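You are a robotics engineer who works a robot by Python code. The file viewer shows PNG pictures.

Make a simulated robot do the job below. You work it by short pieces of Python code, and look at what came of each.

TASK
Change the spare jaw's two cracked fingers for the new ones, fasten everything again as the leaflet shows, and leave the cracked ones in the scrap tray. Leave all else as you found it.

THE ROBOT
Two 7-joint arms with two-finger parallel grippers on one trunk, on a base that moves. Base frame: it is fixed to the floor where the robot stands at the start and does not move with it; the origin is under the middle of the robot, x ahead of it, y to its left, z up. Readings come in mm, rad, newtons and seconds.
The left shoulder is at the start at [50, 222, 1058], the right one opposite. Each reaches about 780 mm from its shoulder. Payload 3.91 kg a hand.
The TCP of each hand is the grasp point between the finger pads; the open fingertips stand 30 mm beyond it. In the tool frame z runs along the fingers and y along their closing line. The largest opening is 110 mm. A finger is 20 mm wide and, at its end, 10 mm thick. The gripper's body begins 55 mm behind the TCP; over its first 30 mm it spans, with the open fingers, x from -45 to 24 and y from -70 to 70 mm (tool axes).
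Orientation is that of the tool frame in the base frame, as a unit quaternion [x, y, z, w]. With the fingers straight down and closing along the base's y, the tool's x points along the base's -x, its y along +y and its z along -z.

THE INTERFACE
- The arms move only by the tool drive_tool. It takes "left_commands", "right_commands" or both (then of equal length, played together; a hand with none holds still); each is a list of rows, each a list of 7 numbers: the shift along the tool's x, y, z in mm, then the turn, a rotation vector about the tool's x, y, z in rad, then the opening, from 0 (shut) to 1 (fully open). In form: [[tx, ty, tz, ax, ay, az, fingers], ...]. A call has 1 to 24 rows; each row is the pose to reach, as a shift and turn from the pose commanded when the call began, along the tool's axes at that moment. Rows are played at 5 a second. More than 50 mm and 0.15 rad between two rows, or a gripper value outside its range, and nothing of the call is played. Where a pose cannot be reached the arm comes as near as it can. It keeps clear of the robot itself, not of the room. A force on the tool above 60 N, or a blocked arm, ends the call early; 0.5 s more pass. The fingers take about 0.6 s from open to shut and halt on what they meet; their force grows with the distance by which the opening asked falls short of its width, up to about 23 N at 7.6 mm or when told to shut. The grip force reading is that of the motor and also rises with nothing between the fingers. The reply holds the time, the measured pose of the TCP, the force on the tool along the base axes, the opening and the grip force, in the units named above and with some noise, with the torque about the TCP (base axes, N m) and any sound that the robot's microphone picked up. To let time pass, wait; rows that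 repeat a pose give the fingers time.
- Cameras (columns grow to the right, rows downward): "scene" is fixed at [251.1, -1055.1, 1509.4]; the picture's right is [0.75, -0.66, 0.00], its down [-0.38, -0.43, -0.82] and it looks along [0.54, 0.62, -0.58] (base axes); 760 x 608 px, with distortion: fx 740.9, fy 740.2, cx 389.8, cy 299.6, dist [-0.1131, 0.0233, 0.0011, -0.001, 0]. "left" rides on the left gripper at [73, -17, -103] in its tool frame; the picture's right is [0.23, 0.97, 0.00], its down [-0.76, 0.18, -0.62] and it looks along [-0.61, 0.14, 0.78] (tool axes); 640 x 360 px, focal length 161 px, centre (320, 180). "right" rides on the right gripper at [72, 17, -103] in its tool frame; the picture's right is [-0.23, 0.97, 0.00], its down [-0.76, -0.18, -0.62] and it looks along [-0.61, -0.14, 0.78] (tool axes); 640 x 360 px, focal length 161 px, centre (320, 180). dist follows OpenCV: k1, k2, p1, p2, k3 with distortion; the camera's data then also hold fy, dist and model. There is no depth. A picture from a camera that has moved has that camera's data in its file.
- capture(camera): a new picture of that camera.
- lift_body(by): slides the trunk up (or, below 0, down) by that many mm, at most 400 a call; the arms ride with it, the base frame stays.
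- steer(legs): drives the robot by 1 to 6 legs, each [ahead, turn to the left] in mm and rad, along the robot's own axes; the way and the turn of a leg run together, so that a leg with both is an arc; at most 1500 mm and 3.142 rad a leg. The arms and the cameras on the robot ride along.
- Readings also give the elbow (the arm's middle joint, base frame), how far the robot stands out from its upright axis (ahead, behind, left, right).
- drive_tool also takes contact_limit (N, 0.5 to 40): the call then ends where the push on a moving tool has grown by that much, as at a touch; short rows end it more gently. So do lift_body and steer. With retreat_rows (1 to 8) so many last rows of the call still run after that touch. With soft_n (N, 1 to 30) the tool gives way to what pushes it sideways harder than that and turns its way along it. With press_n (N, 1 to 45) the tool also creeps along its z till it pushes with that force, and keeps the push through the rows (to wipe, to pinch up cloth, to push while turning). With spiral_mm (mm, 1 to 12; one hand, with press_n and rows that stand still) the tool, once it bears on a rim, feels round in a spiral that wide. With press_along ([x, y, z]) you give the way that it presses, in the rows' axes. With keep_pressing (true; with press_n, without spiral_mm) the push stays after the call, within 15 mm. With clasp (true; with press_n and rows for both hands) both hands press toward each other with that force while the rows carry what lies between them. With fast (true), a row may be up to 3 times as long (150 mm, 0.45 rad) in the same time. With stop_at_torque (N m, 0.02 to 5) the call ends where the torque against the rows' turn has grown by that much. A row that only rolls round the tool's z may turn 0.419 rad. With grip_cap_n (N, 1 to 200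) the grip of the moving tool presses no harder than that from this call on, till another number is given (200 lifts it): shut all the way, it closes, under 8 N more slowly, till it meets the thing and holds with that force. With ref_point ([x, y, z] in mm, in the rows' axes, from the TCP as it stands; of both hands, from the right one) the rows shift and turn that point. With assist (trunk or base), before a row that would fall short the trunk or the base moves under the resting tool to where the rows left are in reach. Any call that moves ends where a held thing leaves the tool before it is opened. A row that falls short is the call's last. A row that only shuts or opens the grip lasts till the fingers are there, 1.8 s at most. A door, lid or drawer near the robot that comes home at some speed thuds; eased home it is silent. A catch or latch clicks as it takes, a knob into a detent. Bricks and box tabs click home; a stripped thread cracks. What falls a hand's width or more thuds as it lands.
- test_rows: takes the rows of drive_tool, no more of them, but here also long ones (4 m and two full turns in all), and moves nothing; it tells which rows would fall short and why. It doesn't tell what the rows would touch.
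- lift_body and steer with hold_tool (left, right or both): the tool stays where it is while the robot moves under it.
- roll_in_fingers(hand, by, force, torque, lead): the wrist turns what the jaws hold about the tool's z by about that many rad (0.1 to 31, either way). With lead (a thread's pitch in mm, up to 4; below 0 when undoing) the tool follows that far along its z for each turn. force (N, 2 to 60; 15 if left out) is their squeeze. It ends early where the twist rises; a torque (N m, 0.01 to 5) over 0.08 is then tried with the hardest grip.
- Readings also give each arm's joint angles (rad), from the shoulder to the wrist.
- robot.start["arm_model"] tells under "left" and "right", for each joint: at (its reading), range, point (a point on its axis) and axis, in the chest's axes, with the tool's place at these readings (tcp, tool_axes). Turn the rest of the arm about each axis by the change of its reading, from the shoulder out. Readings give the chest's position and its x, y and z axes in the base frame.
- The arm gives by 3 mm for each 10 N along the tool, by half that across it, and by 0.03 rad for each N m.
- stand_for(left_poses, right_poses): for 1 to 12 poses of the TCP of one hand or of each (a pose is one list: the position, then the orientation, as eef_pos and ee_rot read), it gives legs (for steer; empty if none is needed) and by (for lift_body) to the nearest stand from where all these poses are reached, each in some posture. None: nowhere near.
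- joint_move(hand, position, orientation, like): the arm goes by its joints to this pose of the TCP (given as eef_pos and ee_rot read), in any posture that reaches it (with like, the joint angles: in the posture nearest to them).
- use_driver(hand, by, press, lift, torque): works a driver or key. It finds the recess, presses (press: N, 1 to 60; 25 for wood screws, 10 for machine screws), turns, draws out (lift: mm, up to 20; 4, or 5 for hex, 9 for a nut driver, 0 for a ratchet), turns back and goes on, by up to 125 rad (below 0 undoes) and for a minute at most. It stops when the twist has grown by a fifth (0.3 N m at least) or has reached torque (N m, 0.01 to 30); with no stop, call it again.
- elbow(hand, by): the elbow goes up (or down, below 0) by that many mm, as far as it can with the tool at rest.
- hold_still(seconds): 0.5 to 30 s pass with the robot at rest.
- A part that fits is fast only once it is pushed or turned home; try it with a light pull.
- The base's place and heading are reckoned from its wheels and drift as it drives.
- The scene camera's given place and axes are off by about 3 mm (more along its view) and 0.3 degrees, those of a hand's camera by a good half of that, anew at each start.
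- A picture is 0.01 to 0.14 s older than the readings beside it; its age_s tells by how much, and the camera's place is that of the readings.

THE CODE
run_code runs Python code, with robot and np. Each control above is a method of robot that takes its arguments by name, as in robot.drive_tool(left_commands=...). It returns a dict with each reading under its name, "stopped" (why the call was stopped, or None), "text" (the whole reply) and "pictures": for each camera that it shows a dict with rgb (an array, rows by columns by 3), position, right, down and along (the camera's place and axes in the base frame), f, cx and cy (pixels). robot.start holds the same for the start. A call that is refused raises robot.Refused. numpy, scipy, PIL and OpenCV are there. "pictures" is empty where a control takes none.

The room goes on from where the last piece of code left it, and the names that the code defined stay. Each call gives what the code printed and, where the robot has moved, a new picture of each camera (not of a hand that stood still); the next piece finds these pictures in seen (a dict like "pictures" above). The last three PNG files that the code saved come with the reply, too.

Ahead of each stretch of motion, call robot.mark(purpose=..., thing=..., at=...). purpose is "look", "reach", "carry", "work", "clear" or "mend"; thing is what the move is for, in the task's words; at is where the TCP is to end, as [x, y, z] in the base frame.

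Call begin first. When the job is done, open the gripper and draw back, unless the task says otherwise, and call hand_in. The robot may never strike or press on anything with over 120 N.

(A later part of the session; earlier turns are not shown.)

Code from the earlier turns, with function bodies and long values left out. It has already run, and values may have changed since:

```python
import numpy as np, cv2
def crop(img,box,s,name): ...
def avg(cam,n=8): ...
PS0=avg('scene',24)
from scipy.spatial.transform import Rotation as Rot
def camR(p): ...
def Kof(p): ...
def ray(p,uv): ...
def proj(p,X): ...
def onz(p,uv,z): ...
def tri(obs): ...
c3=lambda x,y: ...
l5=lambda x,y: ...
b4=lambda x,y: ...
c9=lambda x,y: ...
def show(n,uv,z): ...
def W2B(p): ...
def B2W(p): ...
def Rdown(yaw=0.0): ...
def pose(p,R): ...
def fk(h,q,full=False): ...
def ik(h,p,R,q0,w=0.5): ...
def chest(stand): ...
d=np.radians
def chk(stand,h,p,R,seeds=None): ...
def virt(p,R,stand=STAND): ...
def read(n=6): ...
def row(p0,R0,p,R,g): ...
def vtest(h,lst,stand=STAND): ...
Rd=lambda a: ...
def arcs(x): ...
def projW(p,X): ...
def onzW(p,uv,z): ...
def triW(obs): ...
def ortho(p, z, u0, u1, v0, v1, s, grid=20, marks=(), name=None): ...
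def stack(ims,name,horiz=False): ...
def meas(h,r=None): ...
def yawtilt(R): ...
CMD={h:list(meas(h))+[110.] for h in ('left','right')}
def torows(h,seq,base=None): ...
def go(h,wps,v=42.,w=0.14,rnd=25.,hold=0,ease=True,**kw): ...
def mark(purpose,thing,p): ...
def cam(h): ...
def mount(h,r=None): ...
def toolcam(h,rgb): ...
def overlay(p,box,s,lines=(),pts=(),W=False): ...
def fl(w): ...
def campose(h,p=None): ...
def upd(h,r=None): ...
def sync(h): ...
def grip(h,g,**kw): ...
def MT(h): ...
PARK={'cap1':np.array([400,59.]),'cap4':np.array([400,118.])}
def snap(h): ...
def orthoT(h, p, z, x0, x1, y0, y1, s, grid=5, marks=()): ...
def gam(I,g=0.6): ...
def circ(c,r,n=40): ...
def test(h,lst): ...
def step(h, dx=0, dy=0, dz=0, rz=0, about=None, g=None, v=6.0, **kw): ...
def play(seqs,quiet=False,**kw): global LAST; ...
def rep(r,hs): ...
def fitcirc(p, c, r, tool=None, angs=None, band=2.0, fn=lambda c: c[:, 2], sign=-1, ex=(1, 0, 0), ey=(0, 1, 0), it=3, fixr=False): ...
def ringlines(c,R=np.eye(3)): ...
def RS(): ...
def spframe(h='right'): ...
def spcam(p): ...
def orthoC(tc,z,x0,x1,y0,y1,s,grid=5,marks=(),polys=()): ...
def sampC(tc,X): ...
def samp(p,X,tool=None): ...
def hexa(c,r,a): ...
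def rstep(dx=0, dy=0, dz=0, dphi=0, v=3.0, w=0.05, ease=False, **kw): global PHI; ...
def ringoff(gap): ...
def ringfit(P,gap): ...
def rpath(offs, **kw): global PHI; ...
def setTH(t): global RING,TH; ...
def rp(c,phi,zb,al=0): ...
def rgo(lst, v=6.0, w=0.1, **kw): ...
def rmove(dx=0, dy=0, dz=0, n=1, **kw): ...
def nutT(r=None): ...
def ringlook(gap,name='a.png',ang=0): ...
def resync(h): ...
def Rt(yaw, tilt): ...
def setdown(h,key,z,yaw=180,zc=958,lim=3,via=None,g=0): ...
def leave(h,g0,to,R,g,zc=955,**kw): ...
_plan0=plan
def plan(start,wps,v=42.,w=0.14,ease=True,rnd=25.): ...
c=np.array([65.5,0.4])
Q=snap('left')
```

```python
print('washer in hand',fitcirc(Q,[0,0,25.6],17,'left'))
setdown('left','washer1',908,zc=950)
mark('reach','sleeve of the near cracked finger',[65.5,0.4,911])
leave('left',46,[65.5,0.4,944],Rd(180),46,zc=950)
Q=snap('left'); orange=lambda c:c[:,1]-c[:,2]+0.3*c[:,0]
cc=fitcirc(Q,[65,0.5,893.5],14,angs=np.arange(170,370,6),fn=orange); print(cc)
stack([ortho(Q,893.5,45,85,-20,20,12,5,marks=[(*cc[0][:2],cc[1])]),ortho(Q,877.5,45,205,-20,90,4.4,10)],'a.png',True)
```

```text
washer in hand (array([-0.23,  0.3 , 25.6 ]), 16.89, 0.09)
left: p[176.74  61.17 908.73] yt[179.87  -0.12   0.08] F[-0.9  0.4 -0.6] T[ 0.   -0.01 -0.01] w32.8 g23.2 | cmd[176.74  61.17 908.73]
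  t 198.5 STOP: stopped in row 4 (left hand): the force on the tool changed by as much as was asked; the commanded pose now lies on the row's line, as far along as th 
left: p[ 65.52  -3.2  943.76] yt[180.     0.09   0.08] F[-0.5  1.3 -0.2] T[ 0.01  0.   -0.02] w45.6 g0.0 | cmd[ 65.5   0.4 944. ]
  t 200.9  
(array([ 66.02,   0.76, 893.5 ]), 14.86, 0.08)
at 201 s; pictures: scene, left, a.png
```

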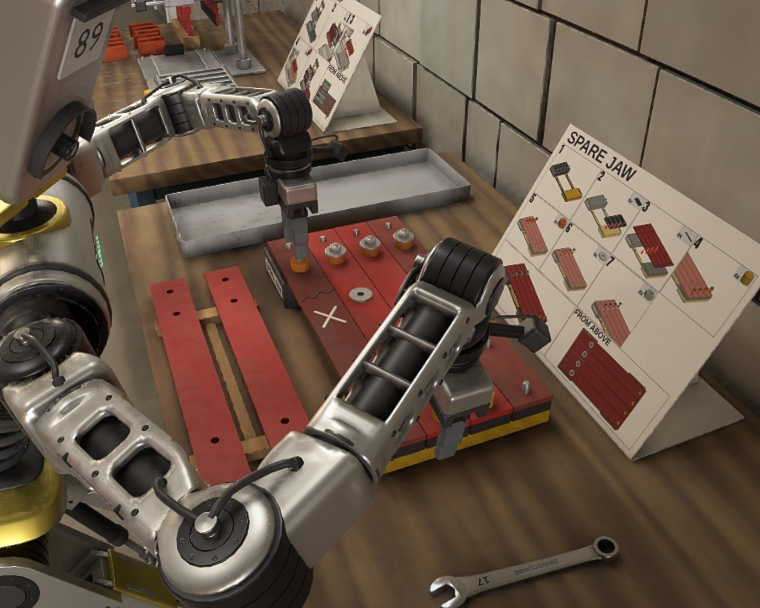

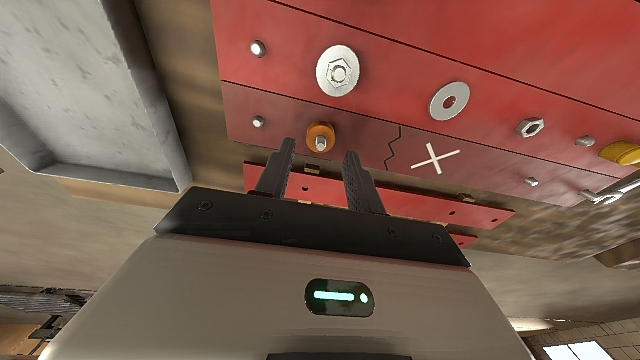

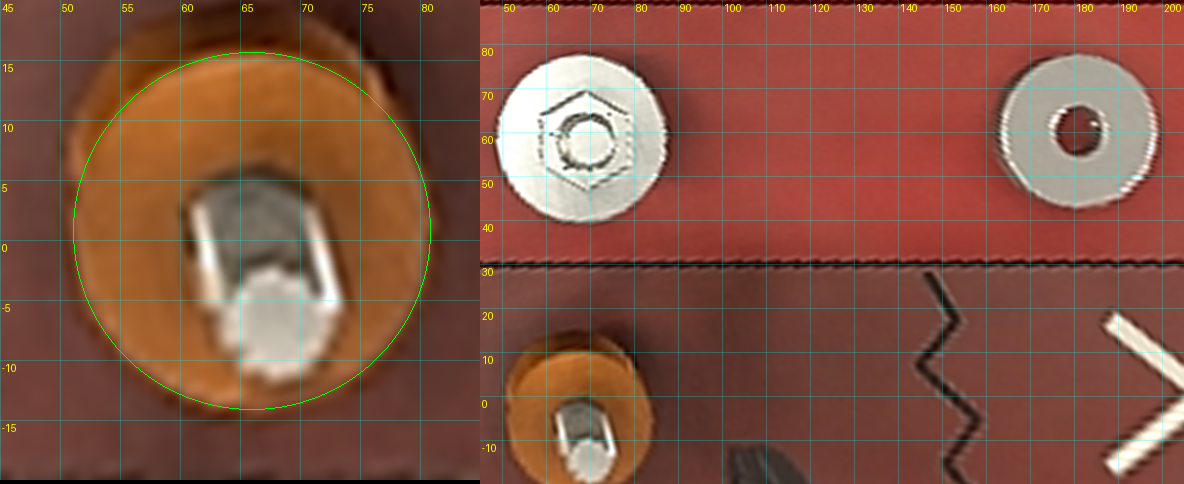

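```python
sync('left'); c=cc[0][:2]
go('left',[([*c,932],Rd(180),42),([*c,911.5],)],v=11,rnd=0)
grip('left',0)
mark('carry','sleeve of the near cracked finger',[122,59,911])
r=go('left',[([*c,947],)],v=9,ease=False,contact_limit=8)
if not r['stopped']:
    setdown('left','sleeve1',911.5,zc=954)
    Q=snap('left')
    mark('reach','nut of the far cracked finger',[65.5,177,950])
    leave('left',42,[65.5,177.5,950],Rd(195),30,zc=952)
    Q=snap('left'); cc=fitcirc(Q,[65,177.5,896.5],17,angs=np.arange(150,390,6)); print(cc)
    stack([ortho(Q,905,45,85,157,197,14,5),ortho(Q,896.5,45,85,157,197,14,5)],'a.png',True)
```

```text
left: p[ 65.83   2.56 911.14] yt[180.19  -0.15  -0.33] F[-0.4 -0.4 -0.2] T[ 0.   -0.03 -0.02] w41.9 g0.0 | cmd[ 66.02   0.76 911.5 ]
  t 201.9  
left: p[ 65.97   2.46 911.18] yt[180.18  -0.14  -0.32] F[ 0.1  0.1 -0.5] T[0.   0.   0.01] w28.9 g23.1 | cmd[ 66.02   0.76 911.5 ]
  t 202.5  
left: p[ 66.47   1.99 947.08] yt[180.18  -0.16  -0.39] F[-1.   0.3 -0.1] T[ 0.02 -0.02 -0.02] w28.9 g23.5 | cmd[ 66.02   0.76 947.  ]
  t 204.4  
left: p[121.52  60.59 911.95] yt[180.17  -0.1   -0.18] F[ 0.1  0.3 -0.2] T[ 0.    0.02 -0.02] w28.9 g22.4 | cmd[121.52  60.59 911.95]
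  t 207.3 STOP: stopped in row 5 (left hand): the force on the tool changed by as much as was asked; the commanded pose now lies on the row's line, as far along as th 
left: p[ 65.58 178.28 950.65] yt[194.92  -0.12   0.02] F[ 0.5 -0.  -0.2] T[ 0.02  0.02 -0.01] w30.0 g0.0 | cmd[ 65.5 177.5 950. ]
  t 209.8  
(array([ 67.44, 177.74, 896.5 ]), 17.24, 0.08)
at 210 s; pictures: scene, left, a.png
```

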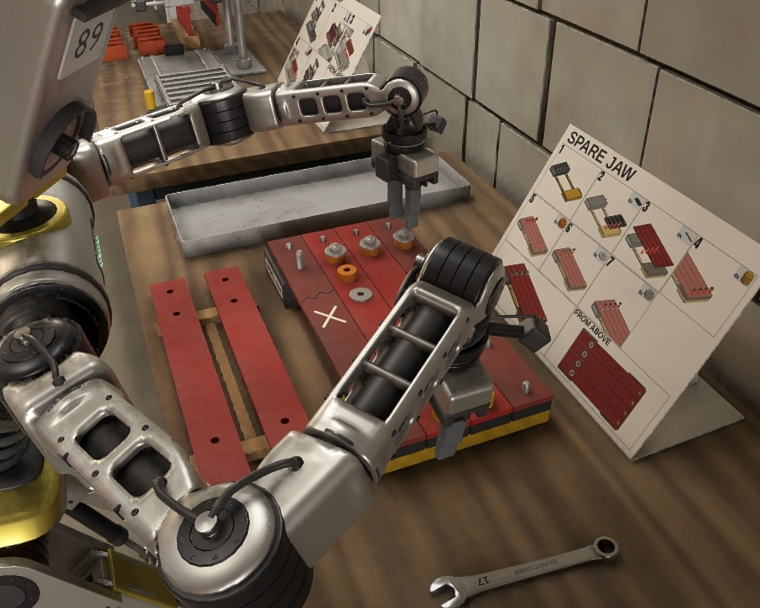

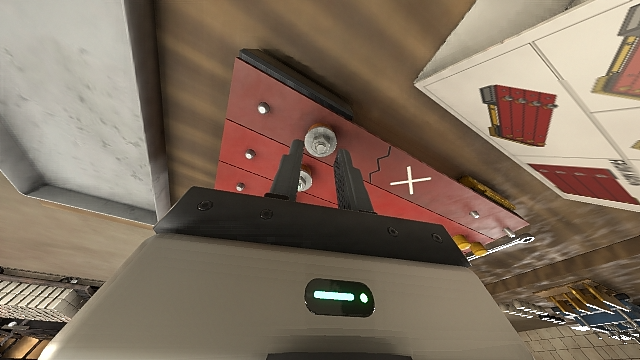

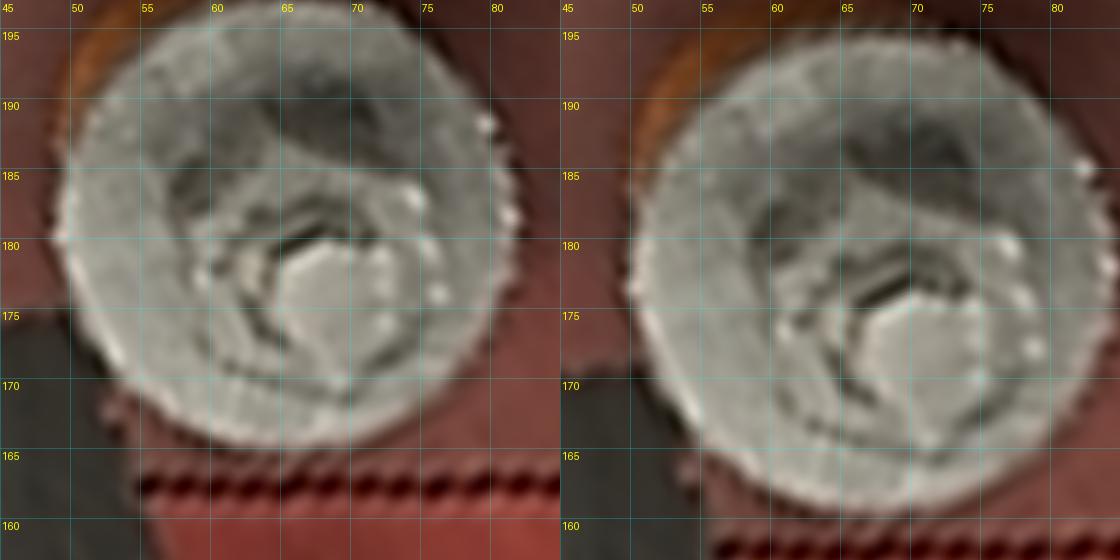

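```python
sync('left'); c=np.array([67.4,177.7])
go('left',[([*c,936],Rd(193),27),([*c,928.3],)],v=8,rnd=0)
grip('left',0)
mark('work','nut of the far cracked finger',[*c,938])
r=robot.roll_in_fingers(hand='left',by=-31,force=15,lead=-1.5); LAST=r; rep(r,['left'])
Q=snap('left')
stack([overlay(Q,(280,120,360,190),10),overlay(cam('scene'),(370,205,440,260),12)],'a.png',True)
```

```text
left: p[ 67.94 177.85 927.08] yt[192.97  -0.17  -0.05] F[ 0.2  0.5 -0.4] T[ 0.02  0.01 -0.01] w27.0 g0.0 | cmd[ 67.4 177.7 928.3]
  t 211.0  
left: p[ 66.43 177.62 927.38] yt[193.09   0.02  -0.38] F[-3.7 -0.5  0.1] T[-0.08  0.11  0.02] w16.2 g23.2 | cmd[ 67.4 177.7 928.3]
  t 211.6  
left: p[ 65.29 178.11 931.78] yt[292.61   0.04   0.29] F[-0.6  0.1  0. ] T[-0.01  0.01  0.02] w26.7 g0.0 | cmd[ 67.4 177.7 928.3]
  t 276.5  ['fingers rolled: -17.453', 'strokes: 7']
at 277 s; pictures: scene, left, a.png
```

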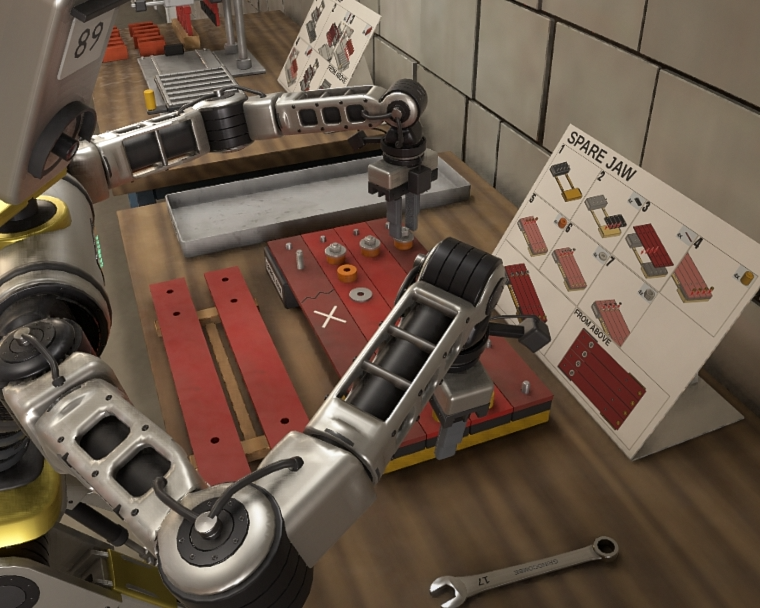

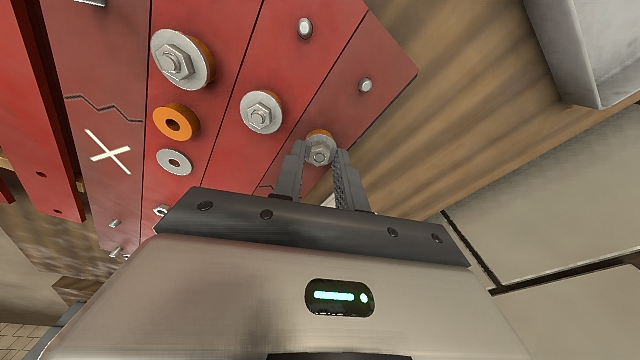

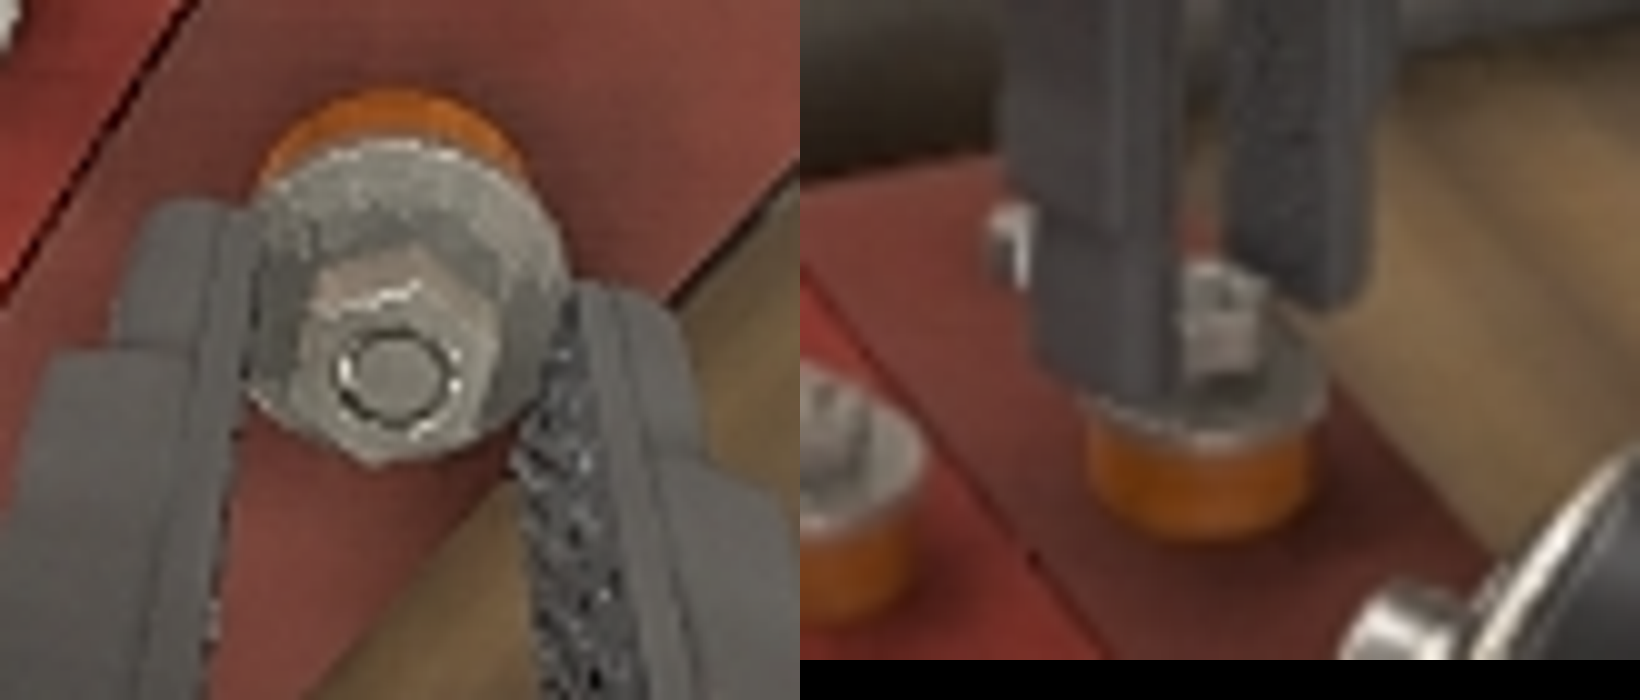

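```python
r=robot.roll_in_fingers(hand='left',by=-16,force=15,lead=-1.5); LAST=r; rep(r,['left'])
Q=snap('left')
stack([overlay(Q,(280,120,360,190),8),overlay(cam('scene'),(370,205,440,260),10)],'a.png',True)
```

```text
left: p[ 66.67 179.24 939.54] yt[293.08  -0.17   0.08] F[-1.  -0.1  0.4] T[-0.04 -0.    0.  ] w16.6 g13.5 | cmd[ 67.4 177.7 928.3]
  t 315.2 STOP: it has come off its thread and is still held ['fingers rolled: -9.425', 'strokes: 4', 'stopped: it has come off its thread and is still held']
at 315 s; pictures: scene, left, a.png
```

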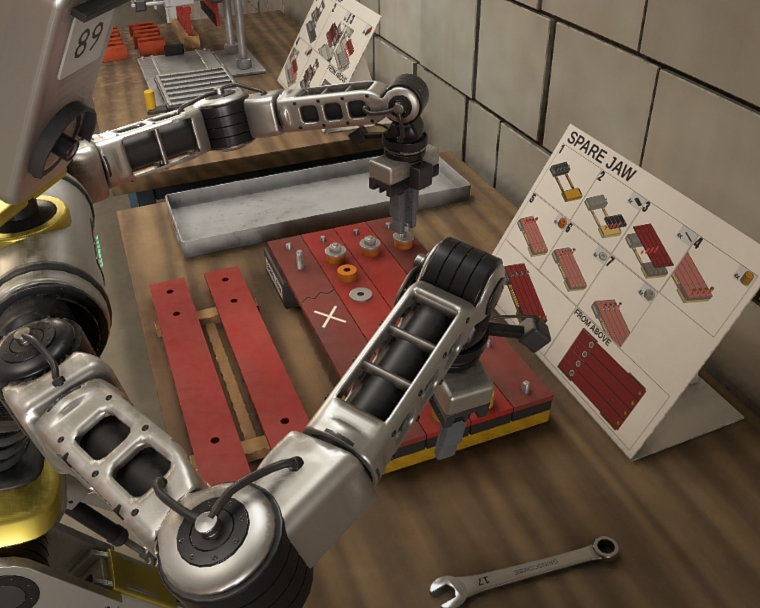

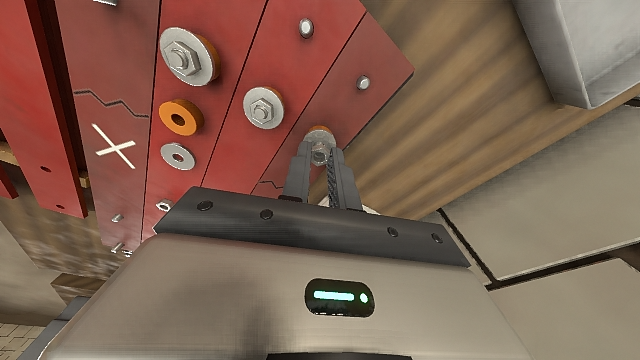

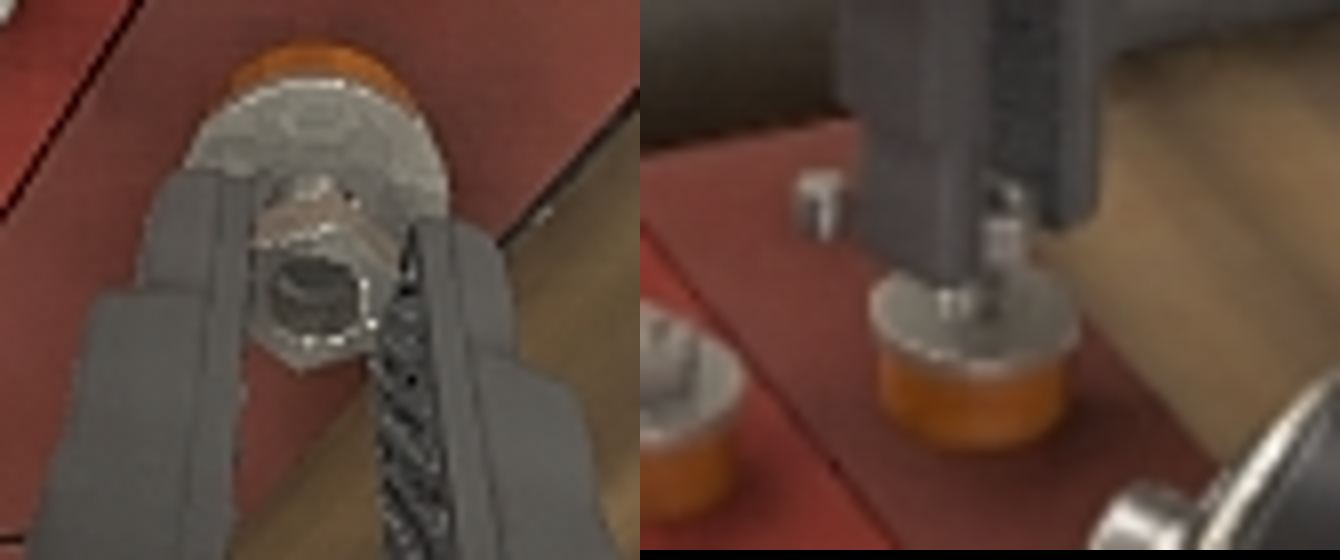

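```python
p=resync('left'); CMD['left'][2]=0
t=test('left',[([p[0],p[1],958],CMD['left'][1]),([275,118,958],Rd(180)),([275,118,905],Rd(180))]); print(t)
if 'every row' in t:
    mark('carry','nut of the far cracked finger',[275,118,908])
    setdown('left','nut4',908.5)
    mark('reach','washer of the far cracked finger',[66.3,177.7,944])
    leave('left',30,[66.3,177.7,944],Rd(180),46)
    Q=snap('left'); cc=fitcirc(Q,[66.3,177.5,896.5],17,angs=np.arange(150,390,6)); print(cc)
    stack([ortho(Q,896.5,45,85,157,197,12,5,marks=[(*cc[0][:2],cc[1])])],'a.png',True)
```

```text
every row is in reach
left: p[273.31 116.91 908.92] yt[179.83  -0.32  -0.02] F[ 0.3  0.  -0.5] T[-0.    0.01 -0.03] w16.1 g23.1 | cmd[273.31 116.91 908.92]
  t 320.6 STOP: stopped in row 4 (left hand): the force on the tool changed by as much as was asked; the commanded pose now lies on the row's line, as far along as th 
left: p[ 65.28 175.37 941.38] yt[180.27   0.33  -0.21] F[ 0.1 -0.5 -0.2] T[-0.    0.01 -0.01] w46.0 g0.0 | cmd[ 66.3 177.7 944. ]
  t 323.6  
(array([ 65.01, 176.95, 896.5 ]), 17.03, 0.09)
at 324 s; pictures: scene, left, a.png
```

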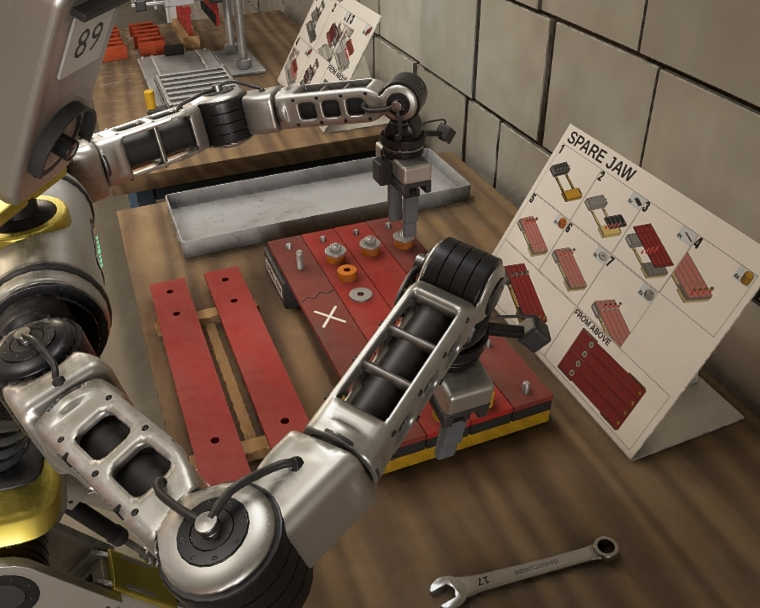

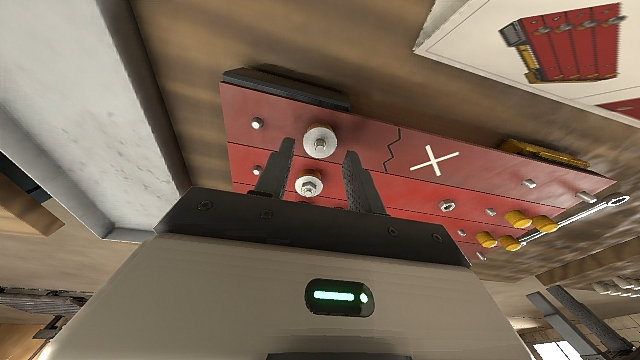

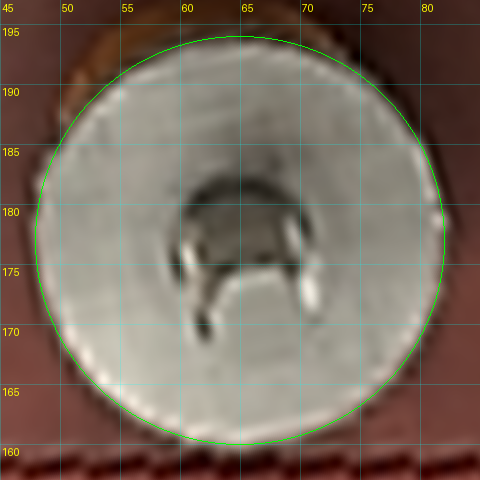

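```python
zavg=resync('left')[2]; sync('left'); CMD['left'][0][2]=zavg; c=cc[0][:2].copy()
go('left',[([*c,932],Rd(180),46),([*c,922.8],)],v=9,rnd=0)
r=grip('left',0)
mark('carry','washer of the far cracked finger',[177,118,908])
r=go('left',[([*c,942],)],v=7,ease=False,contact_limit=8)
assert not r['stopped'] and r['left_width']>30
setdown('left','washer4',908,zc=950)
mark('reach','sleeve of the far cracked finger',[*c,911])
leave('left',46,[*c,944],Rd(180),46,zc=950)
Q=snap('left'); cc=fitcirc(Q,[65.5,177.5,893.5],15,angs=np.arange(170,370,6),fn=orange); print(cc)
stack([ortho(Q,893.5,45,85,157,197,12,5,marks=[(*cc[0][:2],cc[1])])],'a.png',True)
```

```text
left: p[ 67.15 179.69 923.36] yt[180.22   0.09   0.32] F[ 0.2 -0.3  0.8] T[ 0.01 -0.04  0.02] w46.0 g0.0 | cmd[ 65.01 176.95 922.8 ]
  t 324.7  
left: p[ 67.38 179.24 923.62] yt[180.     0.01   0.45] F[-0.7  0.1  0. ] T[-0.01  0.04 -0.02] w32.8 g23.1 | cmd[ 65.01 176.95 922.8 ]
  t 325.7  
left: p[ 66.75 179.31 944.15] yt[179.96   0.05   0.49] F[-0.2 -0.7  0.1] T[ 0.    0.   -0.03] w32.8 g22.8 | cmd[ 65.01 176.95 942.  ]
  t 326.9  
left: p[179.43 120.82 909.44] yt[180.02  -0.11   0.15] F[-0.5 -0.2  0.8] T[ 0.01 -0.03  0.  ] w32.8 g22.8 | cmd[179.43 120.82 909.44]
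  t 330.1 STOP: stopped in row 5 (left hand): the force on the tool changed by as much as was asked; the commanded pose now lies on the row's line, as far along as th 
left: p[ 64.09 175.32 943.05] yt[180.03   0.2    0.05] F[0.1 0.  0. ] T[0.03 0.   0.01] w45.9 g0.0 | cmd[ 65.01 176.95 944.  ]
  t 332.5  
(array([ 66.01, 177.97, 893.5 ]), 14.78, 0.07)
at 332 s; pictures: scene, a.png
```

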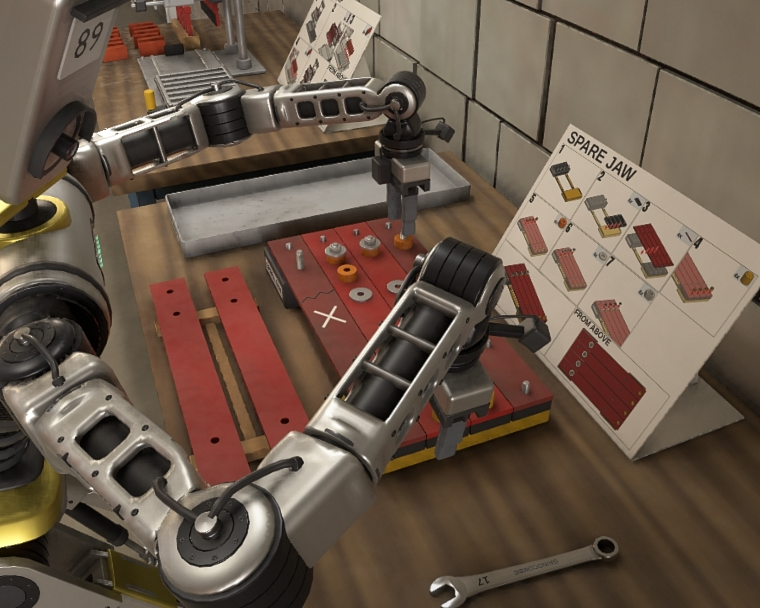

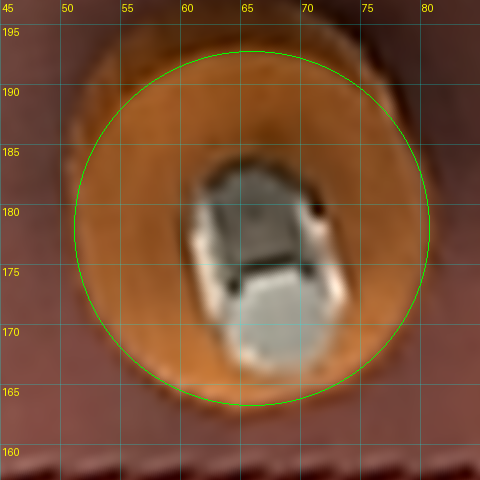

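```python
def blend(h,k=0.4):
    p,R=meas(h); pc,Rc=campose(h); CMD[h][0]=CMD[h][0]+k*((p+pc)/2-CMD[h][0])
blend('left'); c=cc[0][:2].copy()
go('left',[([*c,932],Rd(180),42),([*c,911.5],)],v=11,rnd=0)
grip('left',0)
mark('carry','sleeve of the far cracked finger',[122,118,911])
r=go('left',[([*c,947],)],v=9,ease=False,contact_limit=8)
assert not r['stopped'] and r['left_width']>25
setdown('left','sleeve4',911.5,zc=954)
P=snap('right')
stack([overlay(P,(255,0,335,170),7),overlay(PS0,(360,380,570,480),5)],'a.png',True)
print(test('left',[([122,118,955],Rd(180)),([220,177,950],Rd(90)),([220,177,908],Rd(90))]))
print(test('right',[([500,177,950],Rt(180,12)),([450,177,905],Rt(180,12))]))
```

```text
left: p[ 65.08 177.7  911.2 ] yt[180.02   0.13  -0.04] F[-0.2 -0.5  0.2] T[-0.   -0.02 -0.03] w41.7 g0.1 | cmd[ 66.01 177.97 911.5 ]
  t 333.6  
left: p[ 65.41 177.45 911.29] yt[180.06   0.13  -0.03] F[0.4 0.4 0.3] T[ 0.01 -0.01 -0.02] w28.7 g23.9 | cmd[ 66.01 177.97 911.5 ]
  t 334.4  
left: p[ 65.93 176.89 947.45] yt[180.03   0.14   0.04] F[ 0.2  0.4 -0.8] T[-0.02 -0.02 -0.04] w28.7 g23.2 | cmd[ 66.01 177.97 947.  ]
  t 336.2  
left: p[122.22 118.39 911.82] yt[180.01   0.2    0.01] F[-0.1 -0.7  0.7] T[-0.01 -0.01  0.02] w28.7 g22.5 | cmd[122.22 118.39 911.82]
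  t 339.1 STOP: stopped in row 5 (left hand): the force on the tool changed by as much as was asked; the commanded pose now lies on the row's line, as far along as th 
every row is in reach
every row is in reach
at 339 s; pictures: scene, left, a.png
```

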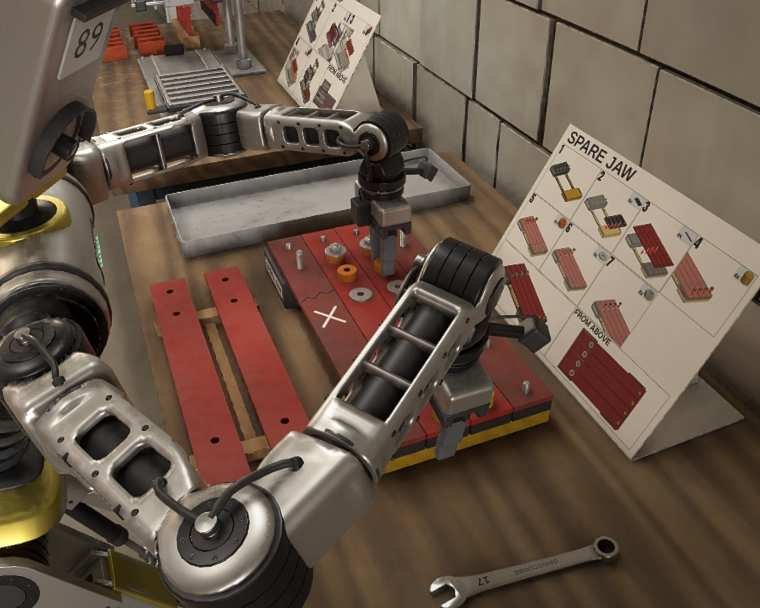

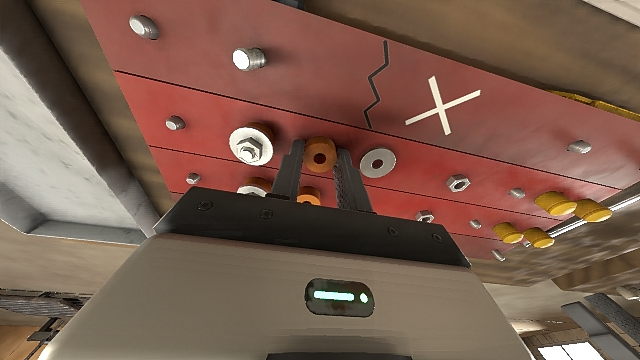

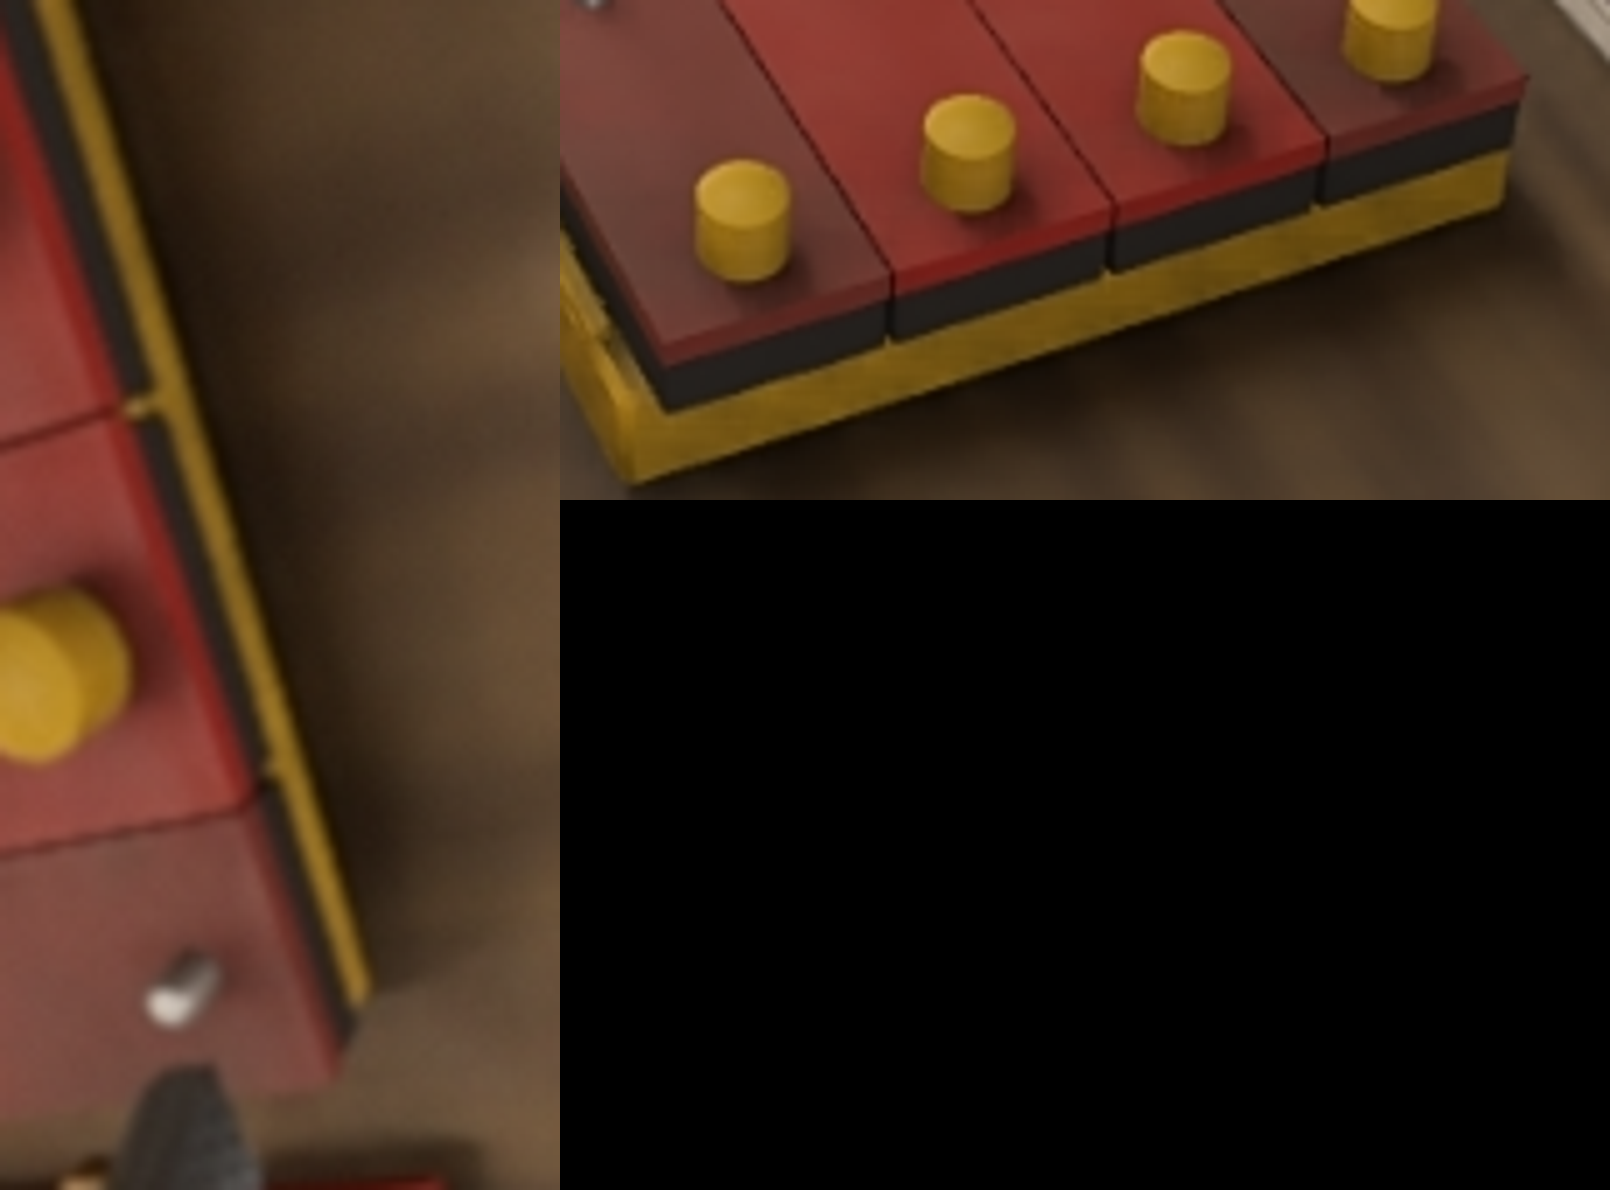

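```python
resync('right'); p=CMD['left'][0].copy()
def Rp(yaw,pitch): # plate's cap end (+u) raised by pitch degrees
    return Rot.from_rotvec([0,-d(pitch),0]).as_matrix()@Rd(yaw)
def edgepose(u,v,z,tilt=12,w=60):
    R=Rt(180,tilt); return np.array([u,v,z])-R@np.array([0,w/2,30]),R
mark('reach','near cracked finger',[220,0,909])
grip('left',42,quiet=True)
sl=plan(CMD['left'],[([p[0],p[1],955],None,42),([220,0,955],Rp(90,2),76),([220,0,916],)],v=34,rnd=14)
e0=edgepose(482,0,900); e1=edgepose(480,0,874)
sr=plan(CMD['right'],[(e0[0],e0[1],60),(e1[0],e1[1],60)],v=12)
play({'left':sl+[sl[-1]],'right':sr})
Q=snap('left'); P=snap('right')
stack([ortho(P,877.5,430,500,-40,40,9,5),ortho(Q,877.5,180,320,-50,50,6,10)],'a.png',True)
overlay(P,(280,90,380,190),9).save('b.png')
```

```text
left: p[220.42   0.24 914.94] yt[90.18  1.76 -0.17] F[-0.   0.7 -0.1] T[ 0.02 -0.03  0.02] w76.4 g0.2 | cmd[220.   0. 916.]
right: p[457.92  -1.01 910.24] yt[179.87 -11.81  -0.26] F[-0.3 -0.9  0.4] T[ 0.01 -0.02  0.  ] w60.2 g0.0 | cmd[456.89   0.   909.58]
  t 343.0
at 343 s; pictures: scene, right, left, a.png, b.png
```

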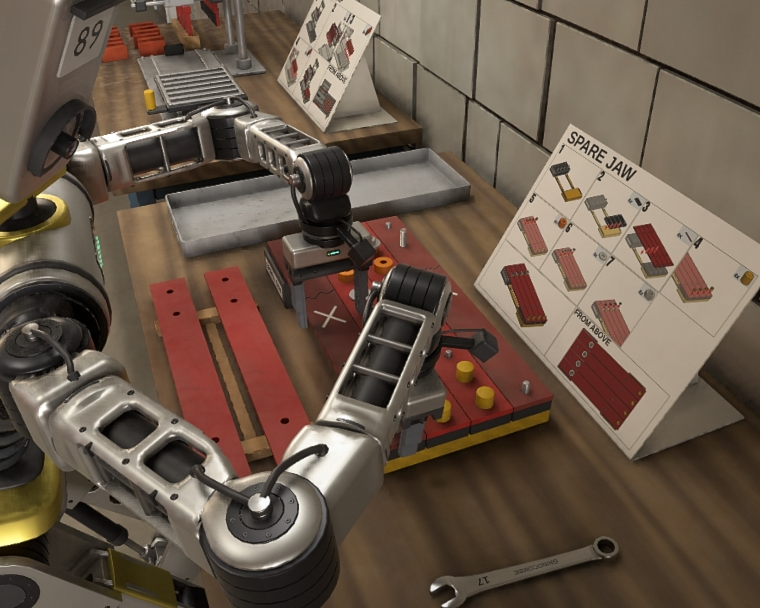

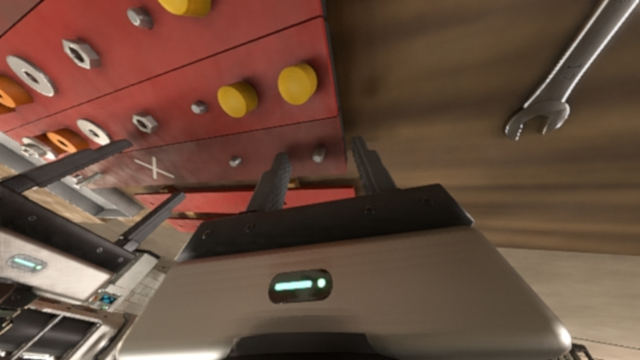

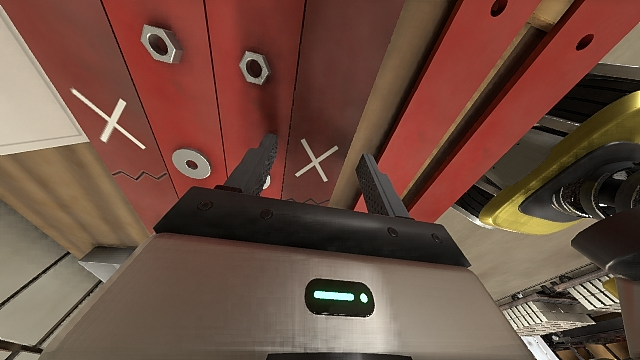

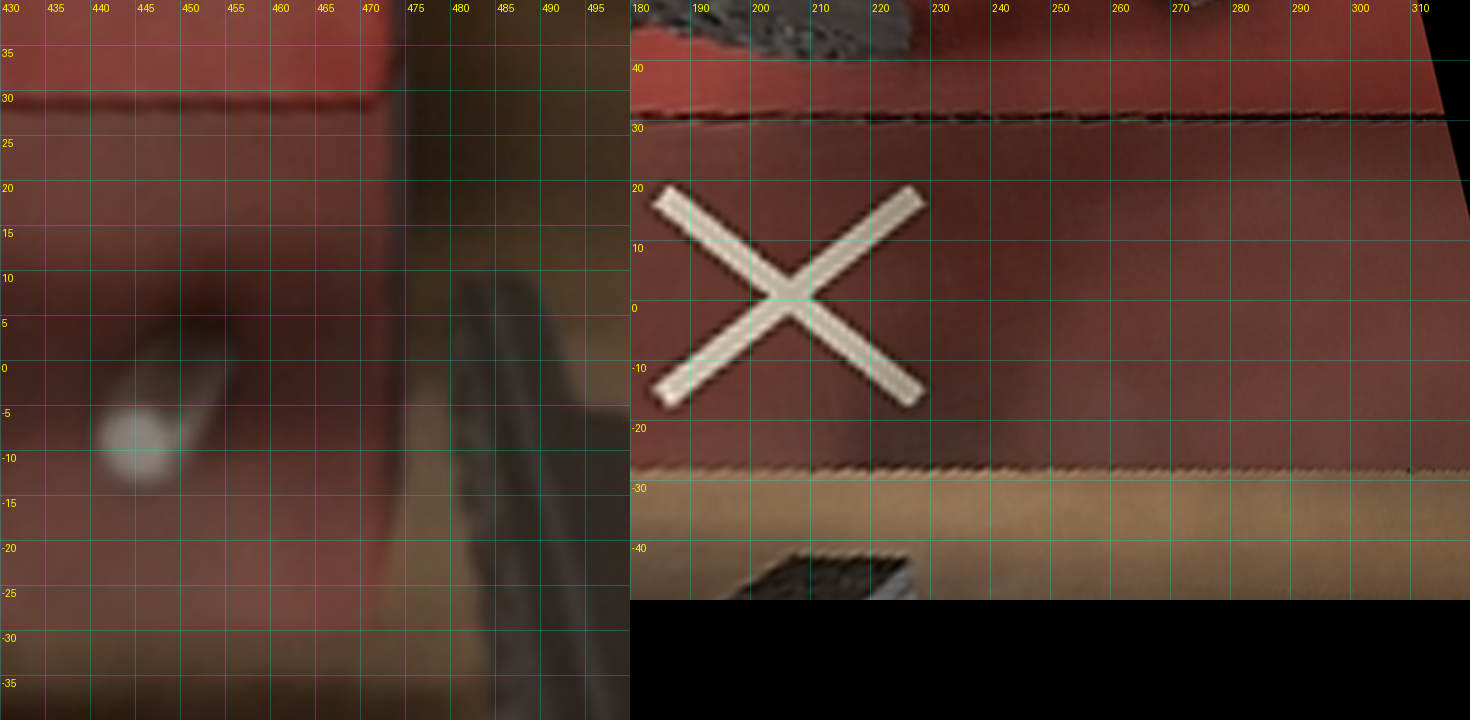

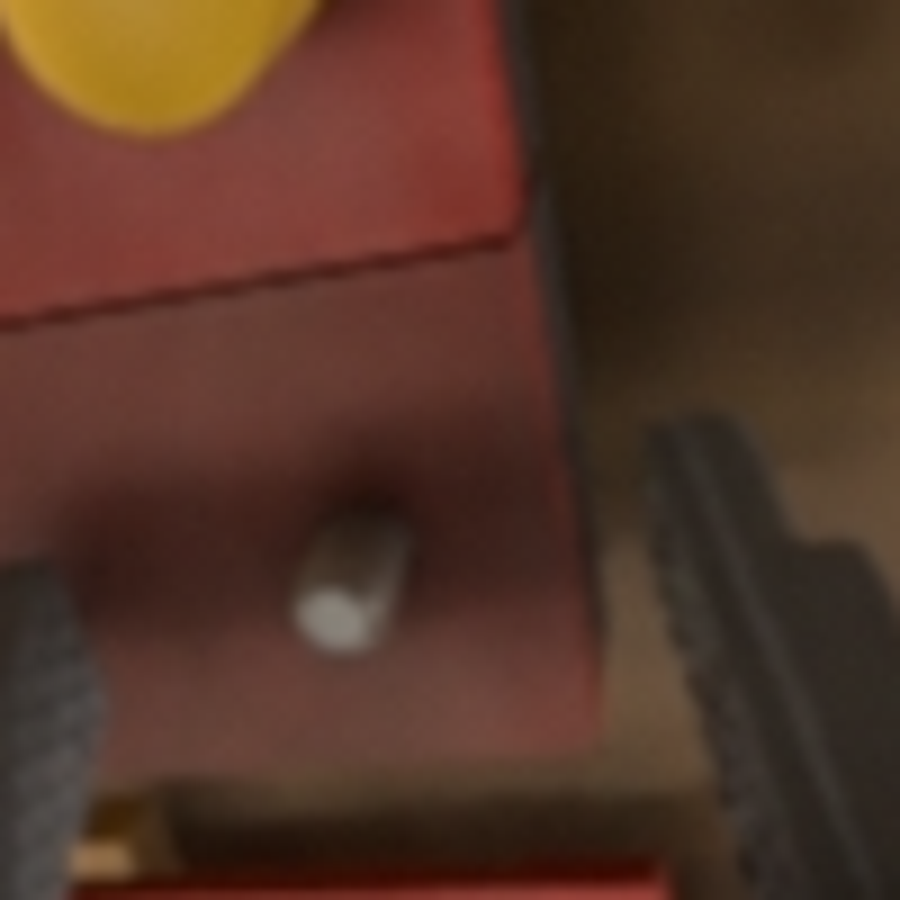

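```python
r=go('left',[([220,0.7,904],)],v=2.5,ease=False,contact_limit=3)
ZL=(meas('left')[0][2]+campose('left')[0][2])/2; print('left touch',ZL)
go('left',[(CMD['left'][0]+[0,0,1.3],)],ease=False,quiet=True)
mark('work','near cracked finger',edgepose(472,0,891)[0])
e=edgepose(468,0,873.5)
r=go('right',[(e[0],e[1],60)],v=2.5,ease=False,contact_limit=6)
P=snap('right'); overlay(P,(280,90,380,190),7).save('b.png')
```

```text
left: p[219.96   0.27 908.12] yt[90.34  1.8  -0.17] F[-0.6  0.2  0.5] T[0.02 0.03 0.05] w76.3 g0.0 | cmd[220.     0.46 908.11]
  t 344.6 STOP: stopped in row 5 (left hand): the force on the tool changed by as much as was asked; the commanded pose now lies on the row's line, as far along as th 
left touch 908.1157100359903
right: p[449.38  -0.33 908.56] yt[179.82 -11.17  -0.31] F[2.3 0.1 0. ] T[-0.02 -0.06  0.03] w60.7 g1.1 | cmd[449.37   0.   909.27]
  t 346.9 STOP: stopped in row 5 (right hand): the force on the tool changed by as much as was asked; the commanded pose now lies on the row's line, as far along as t
at 347 s; pictures: scene, right, left, b.png
```

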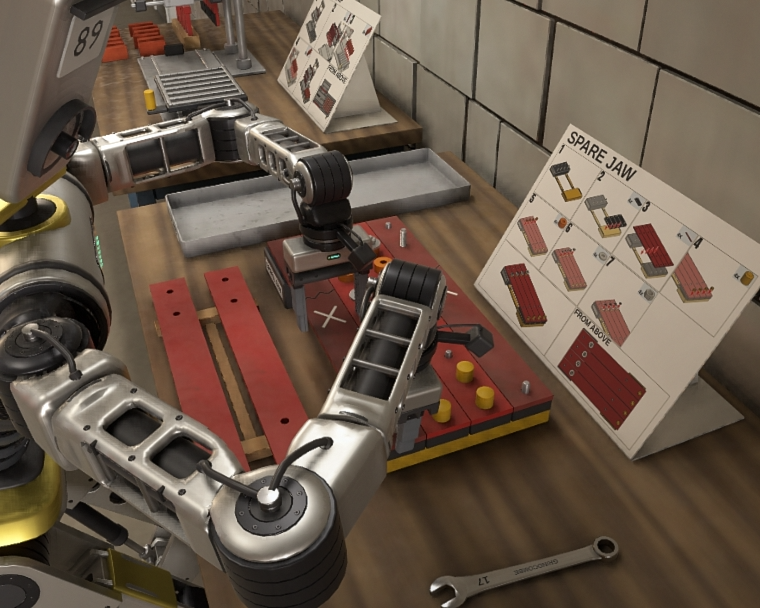

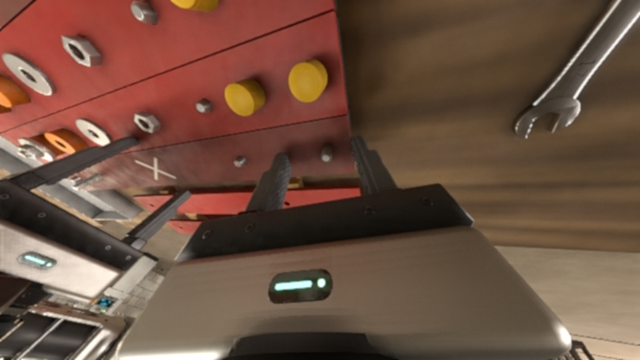

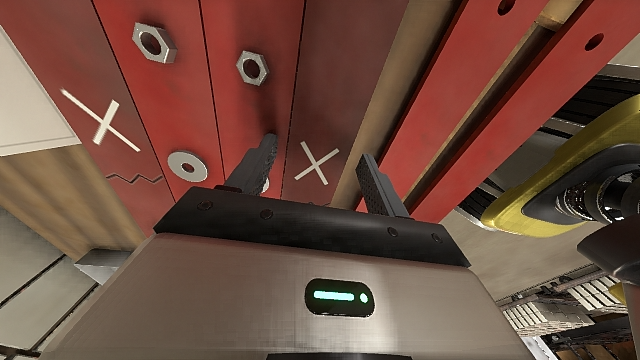

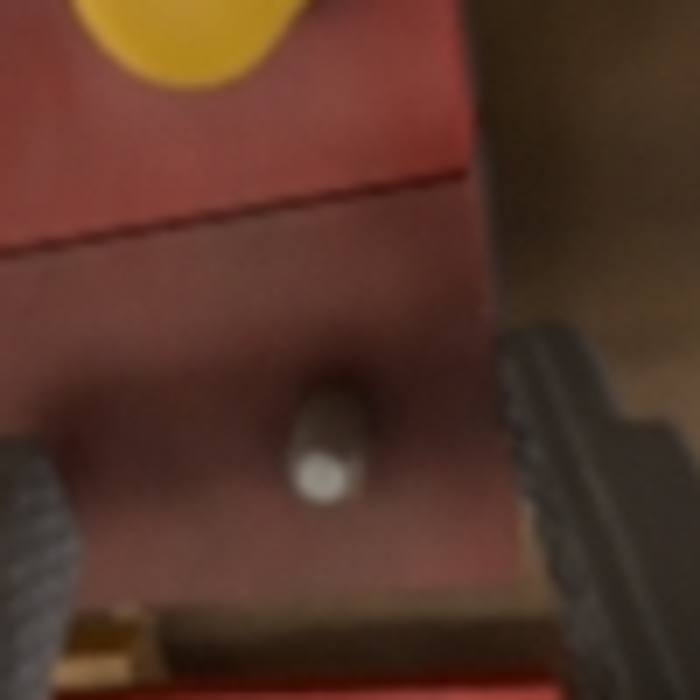

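```python
def presslift(dzs,N=12):
    p,R,g=CMD['right']; al=[float(x) for x in R.T@np.array([-1.,0,0])]
    return play({'right':[(p+[0,0,z],R,g) for z in dzs]},press_n=N,press_along=al,keep_pressing=True)
r=presslift([0,0,2,4,6])
P=snap('right'); Q=snap('left'); Sx=cam('scene')
stack([overlay(P,(280,90,380,190),7),overlay(Sx,(360,380,570,480),4.5)],'a.png',True)
```

```text
right: p[443.57  -1.2  915.13] yt[179.91 -11.53  -0.09] F[-0.9  0.  -0.3] T[-0.03 -0.    0.02] w60.1 g0.0 | cmd[443.57  -1.2  915.13]
  t 348.4
at 348 s; pictures: scene, right, a.png
```

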